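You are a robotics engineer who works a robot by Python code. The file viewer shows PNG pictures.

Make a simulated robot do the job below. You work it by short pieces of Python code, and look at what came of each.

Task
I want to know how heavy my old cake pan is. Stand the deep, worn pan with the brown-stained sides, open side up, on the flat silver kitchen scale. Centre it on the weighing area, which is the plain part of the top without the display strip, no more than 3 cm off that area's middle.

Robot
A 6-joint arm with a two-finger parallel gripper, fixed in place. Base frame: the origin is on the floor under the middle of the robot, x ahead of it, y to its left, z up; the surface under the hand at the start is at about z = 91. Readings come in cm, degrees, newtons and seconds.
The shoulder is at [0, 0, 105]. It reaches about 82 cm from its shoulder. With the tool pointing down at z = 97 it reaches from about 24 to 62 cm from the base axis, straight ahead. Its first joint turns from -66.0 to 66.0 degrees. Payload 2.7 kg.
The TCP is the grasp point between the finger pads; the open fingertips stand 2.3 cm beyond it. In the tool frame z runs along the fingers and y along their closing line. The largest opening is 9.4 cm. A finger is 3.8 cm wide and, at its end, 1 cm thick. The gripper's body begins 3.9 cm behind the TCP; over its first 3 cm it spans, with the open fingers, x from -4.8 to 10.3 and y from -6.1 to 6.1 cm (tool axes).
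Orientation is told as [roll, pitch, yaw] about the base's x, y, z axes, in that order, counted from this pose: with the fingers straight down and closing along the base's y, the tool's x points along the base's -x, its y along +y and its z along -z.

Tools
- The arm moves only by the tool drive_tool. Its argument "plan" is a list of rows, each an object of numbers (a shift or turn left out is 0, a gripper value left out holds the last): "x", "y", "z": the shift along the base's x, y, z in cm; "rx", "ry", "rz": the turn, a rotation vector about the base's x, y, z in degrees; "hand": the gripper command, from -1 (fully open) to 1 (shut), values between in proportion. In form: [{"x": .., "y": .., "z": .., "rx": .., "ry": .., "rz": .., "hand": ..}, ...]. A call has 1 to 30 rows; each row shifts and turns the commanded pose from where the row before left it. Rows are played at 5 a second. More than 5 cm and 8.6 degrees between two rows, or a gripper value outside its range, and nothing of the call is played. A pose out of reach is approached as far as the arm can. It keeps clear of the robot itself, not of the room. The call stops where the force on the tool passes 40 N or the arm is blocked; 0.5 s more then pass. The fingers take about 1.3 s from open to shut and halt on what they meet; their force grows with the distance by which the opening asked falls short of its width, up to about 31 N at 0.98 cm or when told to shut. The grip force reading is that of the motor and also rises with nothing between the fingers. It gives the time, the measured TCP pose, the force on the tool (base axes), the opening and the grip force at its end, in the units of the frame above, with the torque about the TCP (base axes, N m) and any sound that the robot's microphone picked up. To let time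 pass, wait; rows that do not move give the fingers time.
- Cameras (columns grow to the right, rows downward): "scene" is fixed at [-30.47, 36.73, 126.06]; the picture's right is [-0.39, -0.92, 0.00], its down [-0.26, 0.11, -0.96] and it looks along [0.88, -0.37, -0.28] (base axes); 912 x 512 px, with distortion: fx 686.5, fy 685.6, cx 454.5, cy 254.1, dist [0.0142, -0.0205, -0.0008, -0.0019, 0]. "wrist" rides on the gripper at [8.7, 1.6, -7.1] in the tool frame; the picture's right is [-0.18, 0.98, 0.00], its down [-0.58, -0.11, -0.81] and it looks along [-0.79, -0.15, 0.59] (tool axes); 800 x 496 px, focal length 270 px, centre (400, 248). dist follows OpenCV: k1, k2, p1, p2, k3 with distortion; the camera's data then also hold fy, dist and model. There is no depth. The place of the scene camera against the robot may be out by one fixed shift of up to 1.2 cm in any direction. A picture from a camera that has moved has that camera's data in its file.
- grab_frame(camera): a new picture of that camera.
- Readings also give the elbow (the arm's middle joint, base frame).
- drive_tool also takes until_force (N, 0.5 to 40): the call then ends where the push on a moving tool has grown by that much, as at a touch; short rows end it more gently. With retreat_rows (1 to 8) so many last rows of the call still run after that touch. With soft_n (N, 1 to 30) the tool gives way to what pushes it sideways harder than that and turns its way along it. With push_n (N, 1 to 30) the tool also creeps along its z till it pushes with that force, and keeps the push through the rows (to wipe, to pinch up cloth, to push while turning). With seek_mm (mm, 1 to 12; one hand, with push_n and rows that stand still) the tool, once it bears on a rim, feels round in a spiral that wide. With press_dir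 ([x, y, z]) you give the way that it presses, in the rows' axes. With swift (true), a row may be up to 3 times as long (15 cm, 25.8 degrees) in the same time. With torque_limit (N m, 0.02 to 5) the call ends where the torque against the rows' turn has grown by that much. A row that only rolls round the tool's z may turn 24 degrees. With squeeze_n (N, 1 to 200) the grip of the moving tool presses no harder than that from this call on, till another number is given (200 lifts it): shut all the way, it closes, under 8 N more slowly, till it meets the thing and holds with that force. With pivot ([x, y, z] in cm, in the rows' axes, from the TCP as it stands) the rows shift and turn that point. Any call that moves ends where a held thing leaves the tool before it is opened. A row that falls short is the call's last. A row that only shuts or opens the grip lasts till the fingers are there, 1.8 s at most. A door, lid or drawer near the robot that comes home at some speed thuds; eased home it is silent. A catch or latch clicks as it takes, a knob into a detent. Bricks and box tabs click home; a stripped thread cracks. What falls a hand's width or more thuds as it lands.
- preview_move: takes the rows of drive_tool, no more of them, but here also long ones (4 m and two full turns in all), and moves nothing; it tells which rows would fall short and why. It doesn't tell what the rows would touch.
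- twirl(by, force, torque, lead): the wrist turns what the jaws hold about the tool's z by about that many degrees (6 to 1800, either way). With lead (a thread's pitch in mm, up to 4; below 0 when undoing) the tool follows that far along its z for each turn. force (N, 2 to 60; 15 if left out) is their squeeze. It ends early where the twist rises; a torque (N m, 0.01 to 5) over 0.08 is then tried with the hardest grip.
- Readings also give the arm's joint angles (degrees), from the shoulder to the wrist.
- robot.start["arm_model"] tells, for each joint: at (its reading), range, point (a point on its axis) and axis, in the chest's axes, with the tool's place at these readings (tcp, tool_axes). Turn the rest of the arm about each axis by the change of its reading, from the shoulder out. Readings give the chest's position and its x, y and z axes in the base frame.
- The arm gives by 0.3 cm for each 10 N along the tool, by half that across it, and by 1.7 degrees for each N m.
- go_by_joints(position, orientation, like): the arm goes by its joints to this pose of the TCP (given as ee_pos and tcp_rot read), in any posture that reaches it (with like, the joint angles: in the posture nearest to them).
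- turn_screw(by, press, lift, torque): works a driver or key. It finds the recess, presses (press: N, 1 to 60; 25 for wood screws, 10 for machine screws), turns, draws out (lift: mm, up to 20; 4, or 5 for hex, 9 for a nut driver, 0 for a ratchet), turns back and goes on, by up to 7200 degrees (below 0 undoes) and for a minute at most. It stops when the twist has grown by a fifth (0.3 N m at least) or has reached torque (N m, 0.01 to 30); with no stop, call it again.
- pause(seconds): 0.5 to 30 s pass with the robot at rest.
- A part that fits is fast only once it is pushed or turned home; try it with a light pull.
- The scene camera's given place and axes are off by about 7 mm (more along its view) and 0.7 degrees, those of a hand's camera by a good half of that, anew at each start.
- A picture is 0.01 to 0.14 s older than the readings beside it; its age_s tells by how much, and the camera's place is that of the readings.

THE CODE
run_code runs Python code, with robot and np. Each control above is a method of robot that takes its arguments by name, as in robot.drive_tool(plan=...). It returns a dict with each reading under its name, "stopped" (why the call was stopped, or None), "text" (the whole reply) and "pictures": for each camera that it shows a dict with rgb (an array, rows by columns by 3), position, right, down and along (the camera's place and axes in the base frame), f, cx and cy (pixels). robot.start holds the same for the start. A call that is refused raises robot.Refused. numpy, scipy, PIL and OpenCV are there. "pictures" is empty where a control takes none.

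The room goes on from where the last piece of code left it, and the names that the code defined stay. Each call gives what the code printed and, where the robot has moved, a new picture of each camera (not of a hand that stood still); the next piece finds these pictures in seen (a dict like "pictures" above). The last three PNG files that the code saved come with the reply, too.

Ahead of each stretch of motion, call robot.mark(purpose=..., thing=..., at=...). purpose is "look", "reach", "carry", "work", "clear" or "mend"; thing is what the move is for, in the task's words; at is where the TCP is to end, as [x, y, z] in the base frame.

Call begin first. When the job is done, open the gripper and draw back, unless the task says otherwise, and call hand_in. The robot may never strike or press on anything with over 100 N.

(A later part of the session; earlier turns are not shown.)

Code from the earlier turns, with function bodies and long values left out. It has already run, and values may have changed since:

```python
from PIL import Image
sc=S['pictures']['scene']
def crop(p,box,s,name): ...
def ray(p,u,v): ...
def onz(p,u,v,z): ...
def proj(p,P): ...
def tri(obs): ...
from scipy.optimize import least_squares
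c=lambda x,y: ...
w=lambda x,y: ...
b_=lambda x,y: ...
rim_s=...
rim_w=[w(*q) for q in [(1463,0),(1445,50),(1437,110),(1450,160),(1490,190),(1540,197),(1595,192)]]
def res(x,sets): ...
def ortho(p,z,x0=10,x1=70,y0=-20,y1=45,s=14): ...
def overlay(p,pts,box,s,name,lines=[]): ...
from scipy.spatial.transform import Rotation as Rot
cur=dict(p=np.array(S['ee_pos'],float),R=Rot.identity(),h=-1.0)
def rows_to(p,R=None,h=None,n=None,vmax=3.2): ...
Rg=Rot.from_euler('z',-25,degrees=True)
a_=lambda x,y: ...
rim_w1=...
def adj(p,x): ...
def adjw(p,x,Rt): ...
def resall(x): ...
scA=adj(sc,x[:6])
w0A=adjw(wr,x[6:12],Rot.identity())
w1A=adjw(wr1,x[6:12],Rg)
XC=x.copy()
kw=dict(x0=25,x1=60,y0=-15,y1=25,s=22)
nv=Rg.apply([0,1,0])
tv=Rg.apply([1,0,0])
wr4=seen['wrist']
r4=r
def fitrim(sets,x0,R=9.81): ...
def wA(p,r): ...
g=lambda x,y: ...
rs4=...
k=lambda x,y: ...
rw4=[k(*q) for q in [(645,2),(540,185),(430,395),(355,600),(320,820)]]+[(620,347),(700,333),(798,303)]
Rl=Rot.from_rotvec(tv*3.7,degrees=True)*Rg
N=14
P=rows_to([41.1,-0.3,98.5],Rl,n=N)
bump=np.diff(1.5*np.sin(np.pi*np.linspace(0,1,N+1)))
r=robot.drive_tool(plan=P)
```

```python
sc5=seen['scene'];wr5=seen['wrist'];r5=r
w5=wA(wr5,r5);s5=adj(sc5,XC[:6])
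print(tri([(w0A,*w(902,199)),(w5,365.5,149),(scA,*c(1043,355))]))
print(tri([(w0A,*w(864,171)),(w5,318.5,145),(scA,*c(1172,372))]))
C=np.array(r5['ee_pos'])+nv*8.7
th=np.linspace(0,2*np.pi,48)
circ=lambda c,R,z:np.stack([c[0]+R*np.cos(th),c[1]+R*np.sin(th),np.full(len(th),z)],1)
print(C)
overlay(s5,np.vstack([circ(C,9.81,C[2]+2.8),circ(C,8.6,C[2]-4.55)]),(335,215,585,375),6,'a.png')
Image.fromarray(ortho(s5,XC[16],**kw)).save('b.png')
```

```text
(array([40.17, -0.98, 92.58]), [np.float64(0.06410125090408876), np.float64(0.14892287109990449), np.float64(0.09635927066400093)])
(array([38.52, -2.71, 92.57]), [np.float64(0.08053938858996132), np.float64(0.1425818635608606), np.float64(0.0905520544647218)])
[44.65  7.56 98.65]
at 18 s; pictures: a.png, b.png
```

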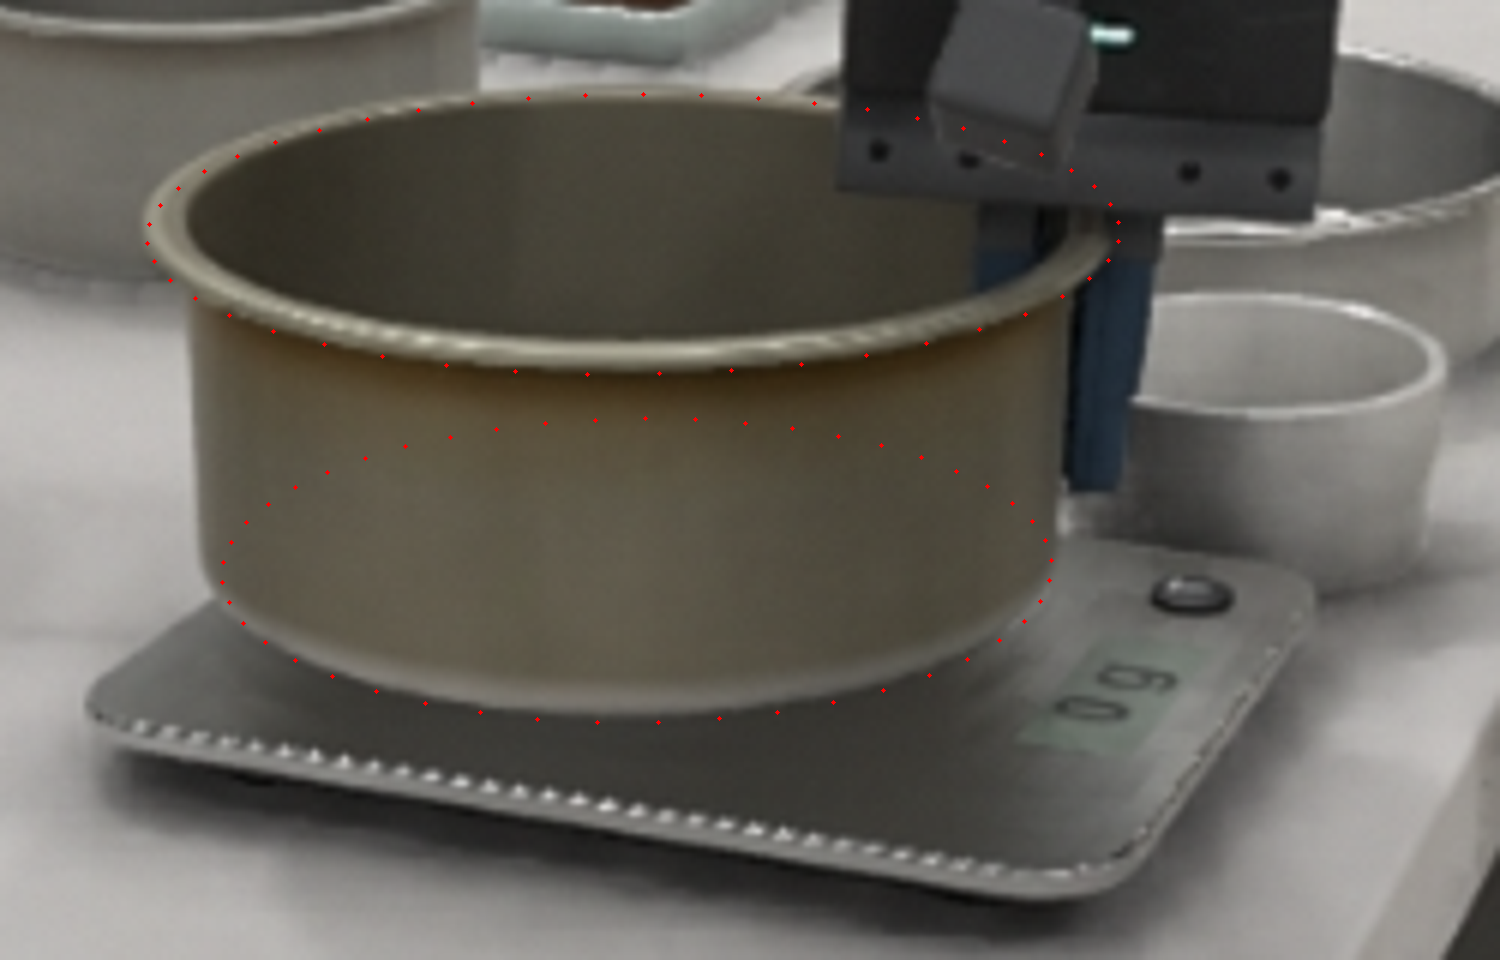

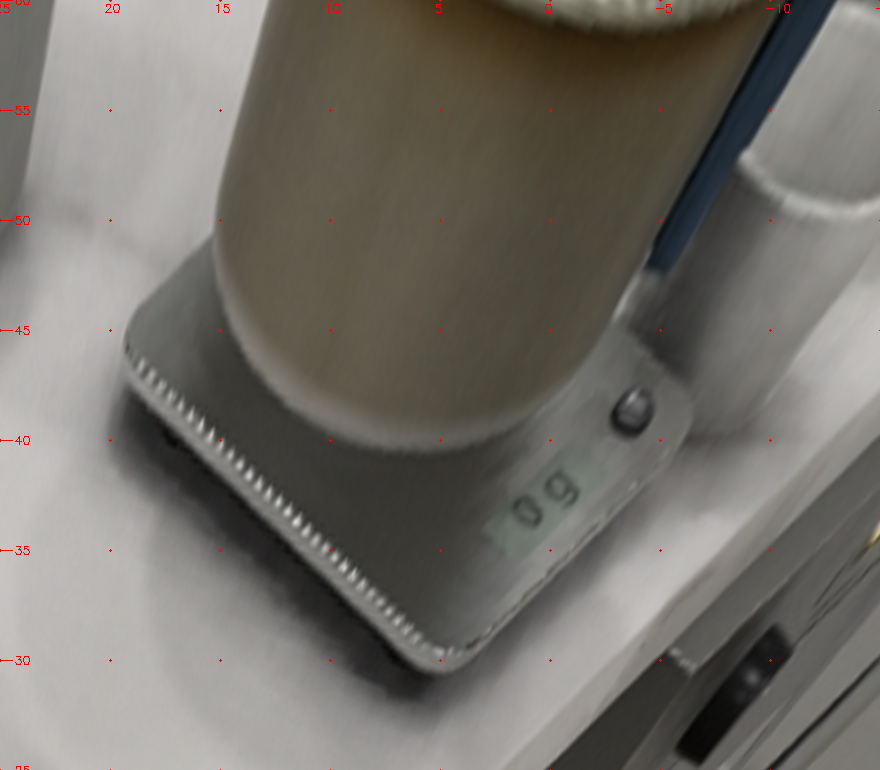

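```python
robot.mark(purpose='carry',thing='deep, worn pan with the brown-stained sides',at=[41.1,-0.3,97.1])
r=robot.drive_tool(plan=[dict(z=-0.35)]*3+[dict(z=-0.15)]*8,until_force=3.0);print(r['text'])
```

```text
t: 20.1
ee_pos: [41.14, -0.29, 97.16]
tcp_rot: [3.7, 0.0, -24.9]
force: [0.9, -0.2, -3.2]
torque: [-0.21, 0.08, 0.0]
grip_width: 0.7
grip_force: 30.9
joint angles: [-5.0, 22.1, 0.0, 109.1, 4.5, 47.0, 26.9]
elbow: [14.62, 1.01, 133.58]
joints allow a turn about the tool's z of: [140.0, -200.0]
chest position: [0.01, -0.0, 105.04]
chest axes: [[1.0, 0.0, 0.0], [0.0, 1.0, 0.0], [0.0, 0.0, 1.0]]
stopped in row 7: the force on the tool changed by as much as was asked; the commanded pose now lies on the row's line, as far along as the tool got
at 20 s; pictures: scene, wrist
```

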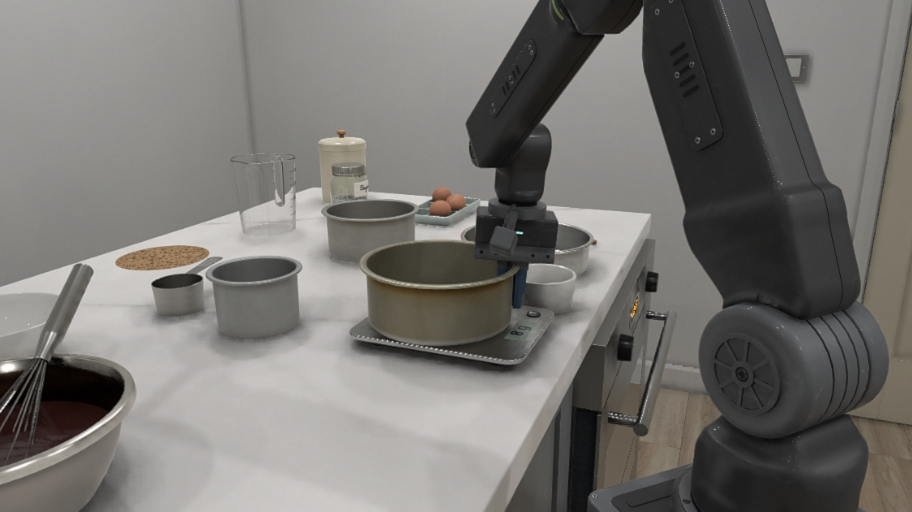

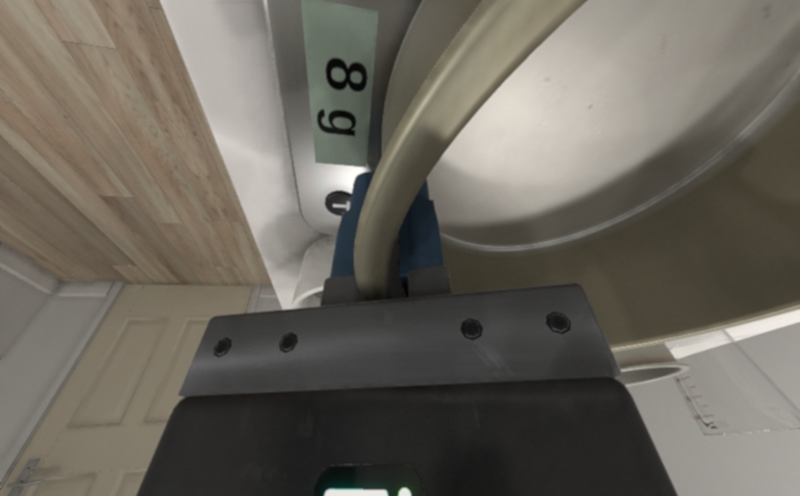

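```python
robot.mark(purpose='clear',thing='deep, worn pan with the brown-stained sides',at=[37.5,-2.5,112])
r=robot.drive_tool(plan=[dict(z=-0.1,hand=1.0),dict(hand=0.2),dict(hand=0.2)]);print(r['text'])
if r['stopped'] is None and r['grip_width']>3.3:
    cur['p']=np.array(r['ee_pos']);cur['h']=0.2
    P=[dict(z=.6),dict(z=1.3,x=-.04,y=-.08),dict(z=1.9,x=-.05,y=-.1),dict(z=2.3,x=-.06,y=-.12),dict(z=2.5,x=-.4,y=-.25),dict(z=2.4,x=-.9,y=-.5),dict(z=2,x=-1.1,y=-.6),dict(z=1.3,x=-.8,y=-.4),dict(z=.6,x=-.3,y=-.15)]
    r=robot.drive_tool(plan=P);print(r['text'])
```

```text
t: 21.4
ee_pos: [40.99, -0.3, 97.1]
tcp_rot: [3.7, 0.0, -24.9]
force: [0.6, 0.0, -0.2]
mean force: [-0.42, -0.22, -0.14]
torque: [-0.02, -0.01, 0.02]
grip_width: 3.71
grip_force: 0.1
joint angles: [-5.0, 22.2, 0.0, 109.1, 4.5, 46.8, 26.9]
elbow: [14.5, 1.23, 133.61]
joints allow a turn about the tool's z of: [140.0, -200.0]
chest position: [0.01, -0.0, 105.04]
chest axes: [[1.0, 0.0, 0.0], [0.0, 1.0, 0.0], [0.0, 0.0, 1.0]]
t: 23.6
ee_pos: [37.35, -2.49, 112.18]
tcp_rot: [4.0, -0.1, -24.9]
force: [-0.3, 0.2, 1.0]
torque: [0.0, 0.01, 0.0]
grip_width: 3.71
grip_force: 0.1
joint angles: [-1.9, 4.8, 0.0, 102.9, 3.6, 70.6, 25.7]
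elbow: [5.43, 0.55, 136.85]
joints allow a turn about the tool's z of: [140.0, -190.0]
chest position: [0.01, -0.0, 105.04]
chest axes: [[1.0, 0.0, 0.0], [0.0, 1.0, 0.0], [0.0, 0.0, 1.0]]
at 24 s; pictures: scene, wrist
```

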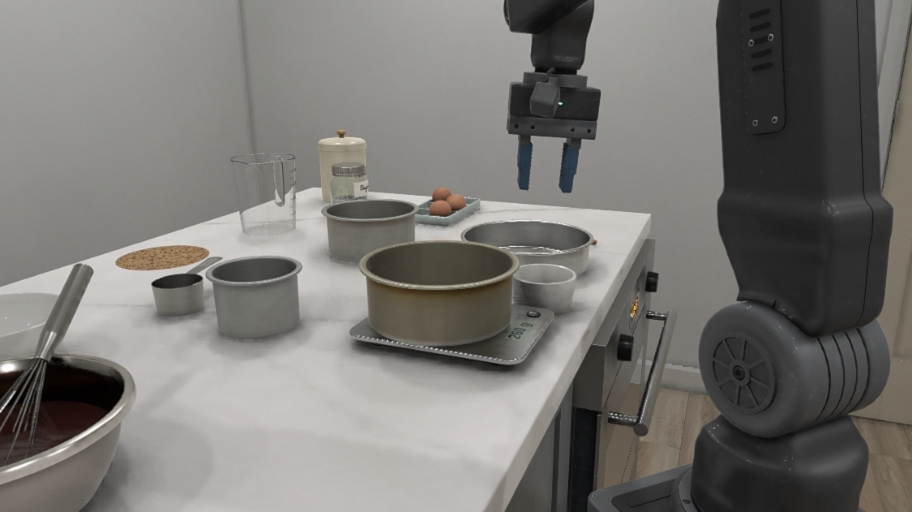

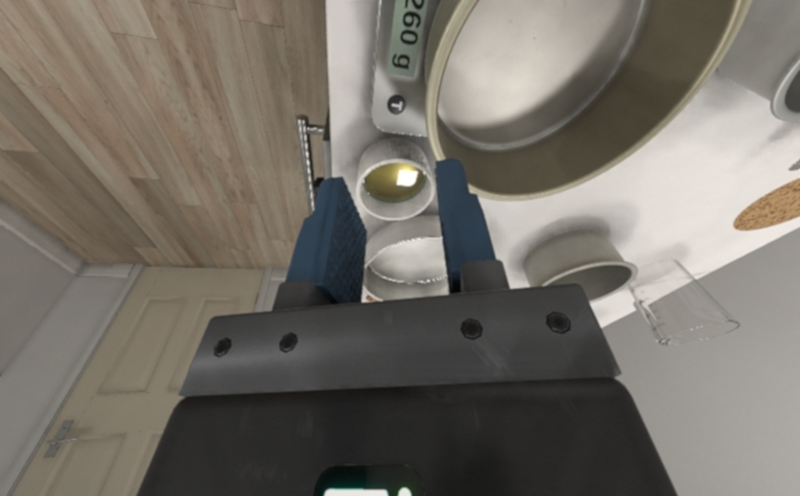

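```python
s6=adj(seen['scene'],XC[:6]);w6=wA(seen['wrist'],r)
pw=[(461,0),(437,50),(426,100),(431,145),(500,199),(550,194),(600,173),(660,130),(715,70),(751,2)]
ps=[(359.5,264),(375,248.5),(405,241.5),(440,240),(480,243),(510,252),(519.5,264),(505,278),(470,287.5),(430,289.5),(390,284),(368,275)]
X,e=fitrim([(s6,ps,.15),(w6,pw,.1)],[44,7,100]);print(X,e,'off',np.hypot(X[0]-44.8,X[1]-7.6))
crop(s6,(335,215,585,375),6,'a.png')
d=np.abs(sc['rgb'].astype(int)-s6['rgb']).sum(2)
Image.fromarray(np.clip(d*2,0,255).astype(np.uint8)).save('b.png')
```

```text
[44.8   7.6  99.98 -0.19  0.95] 1.505641092133444 off 0.00384726381860082
at 24 s; pictures: a.png, b.png
```

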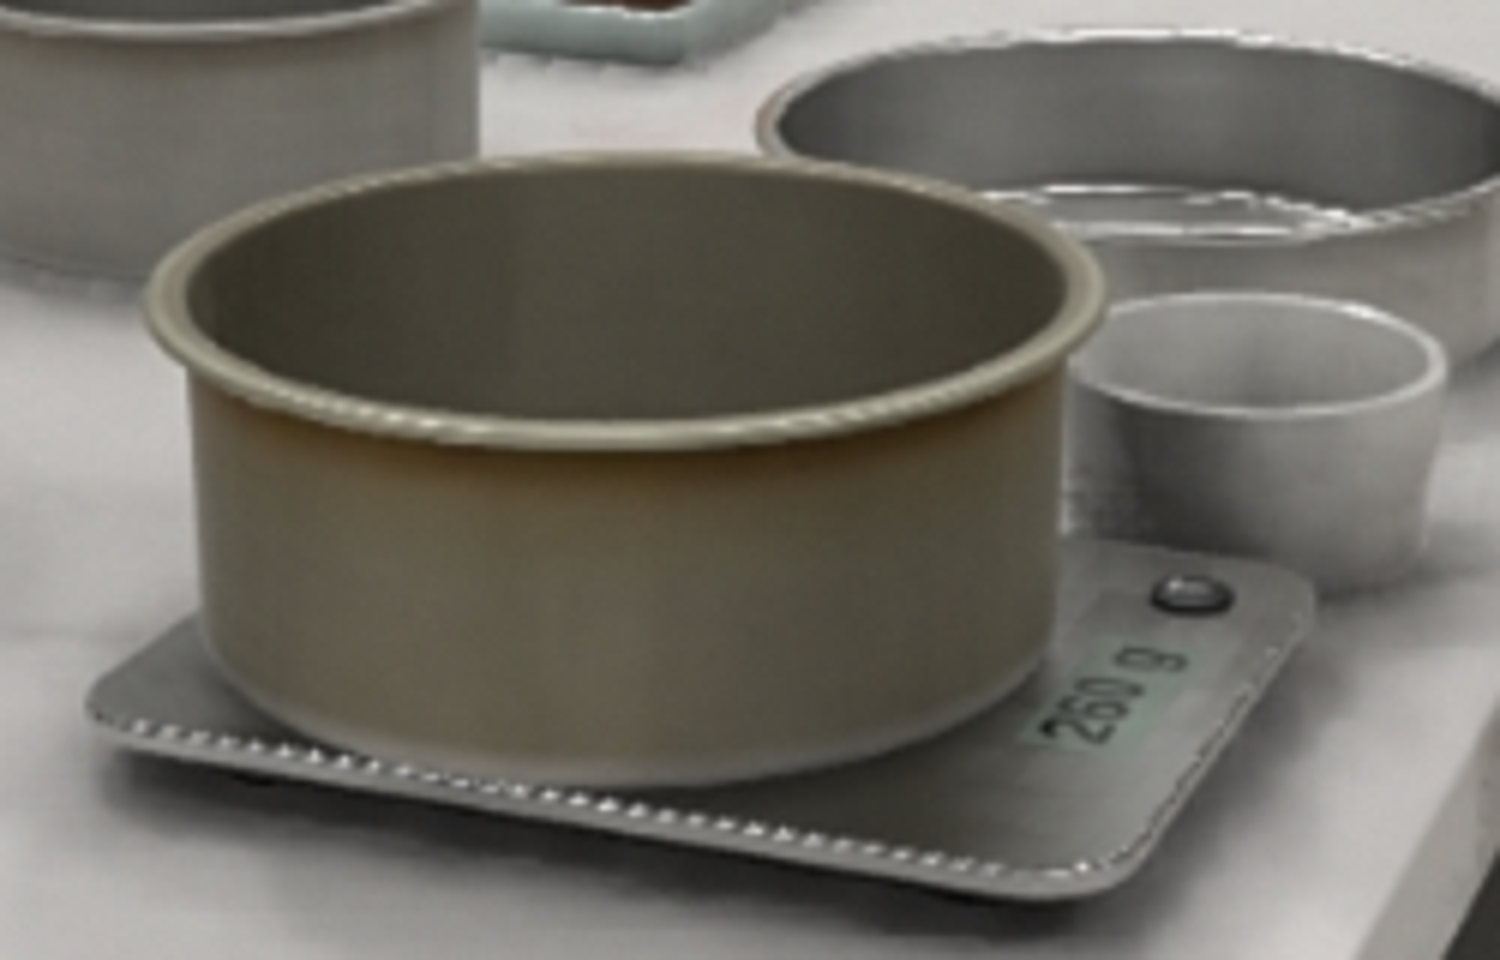

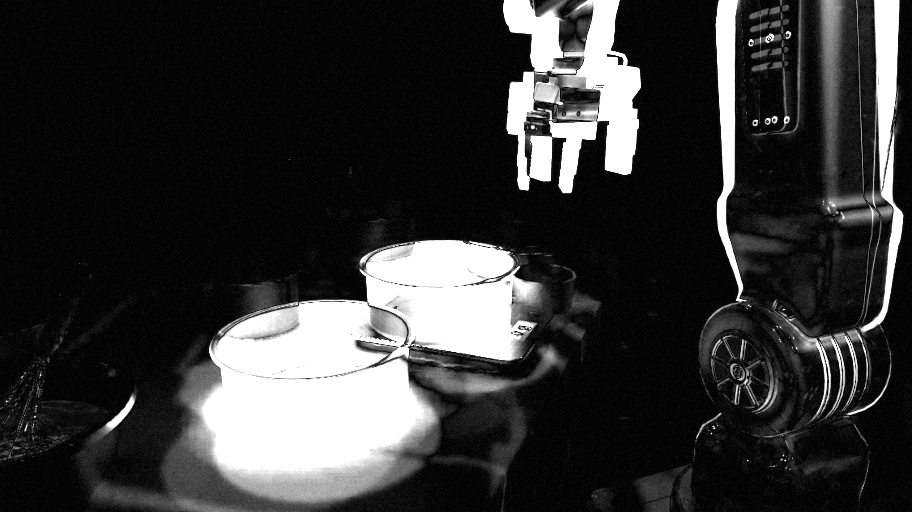

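Request:
hand_in()

```text
Handed in.
```

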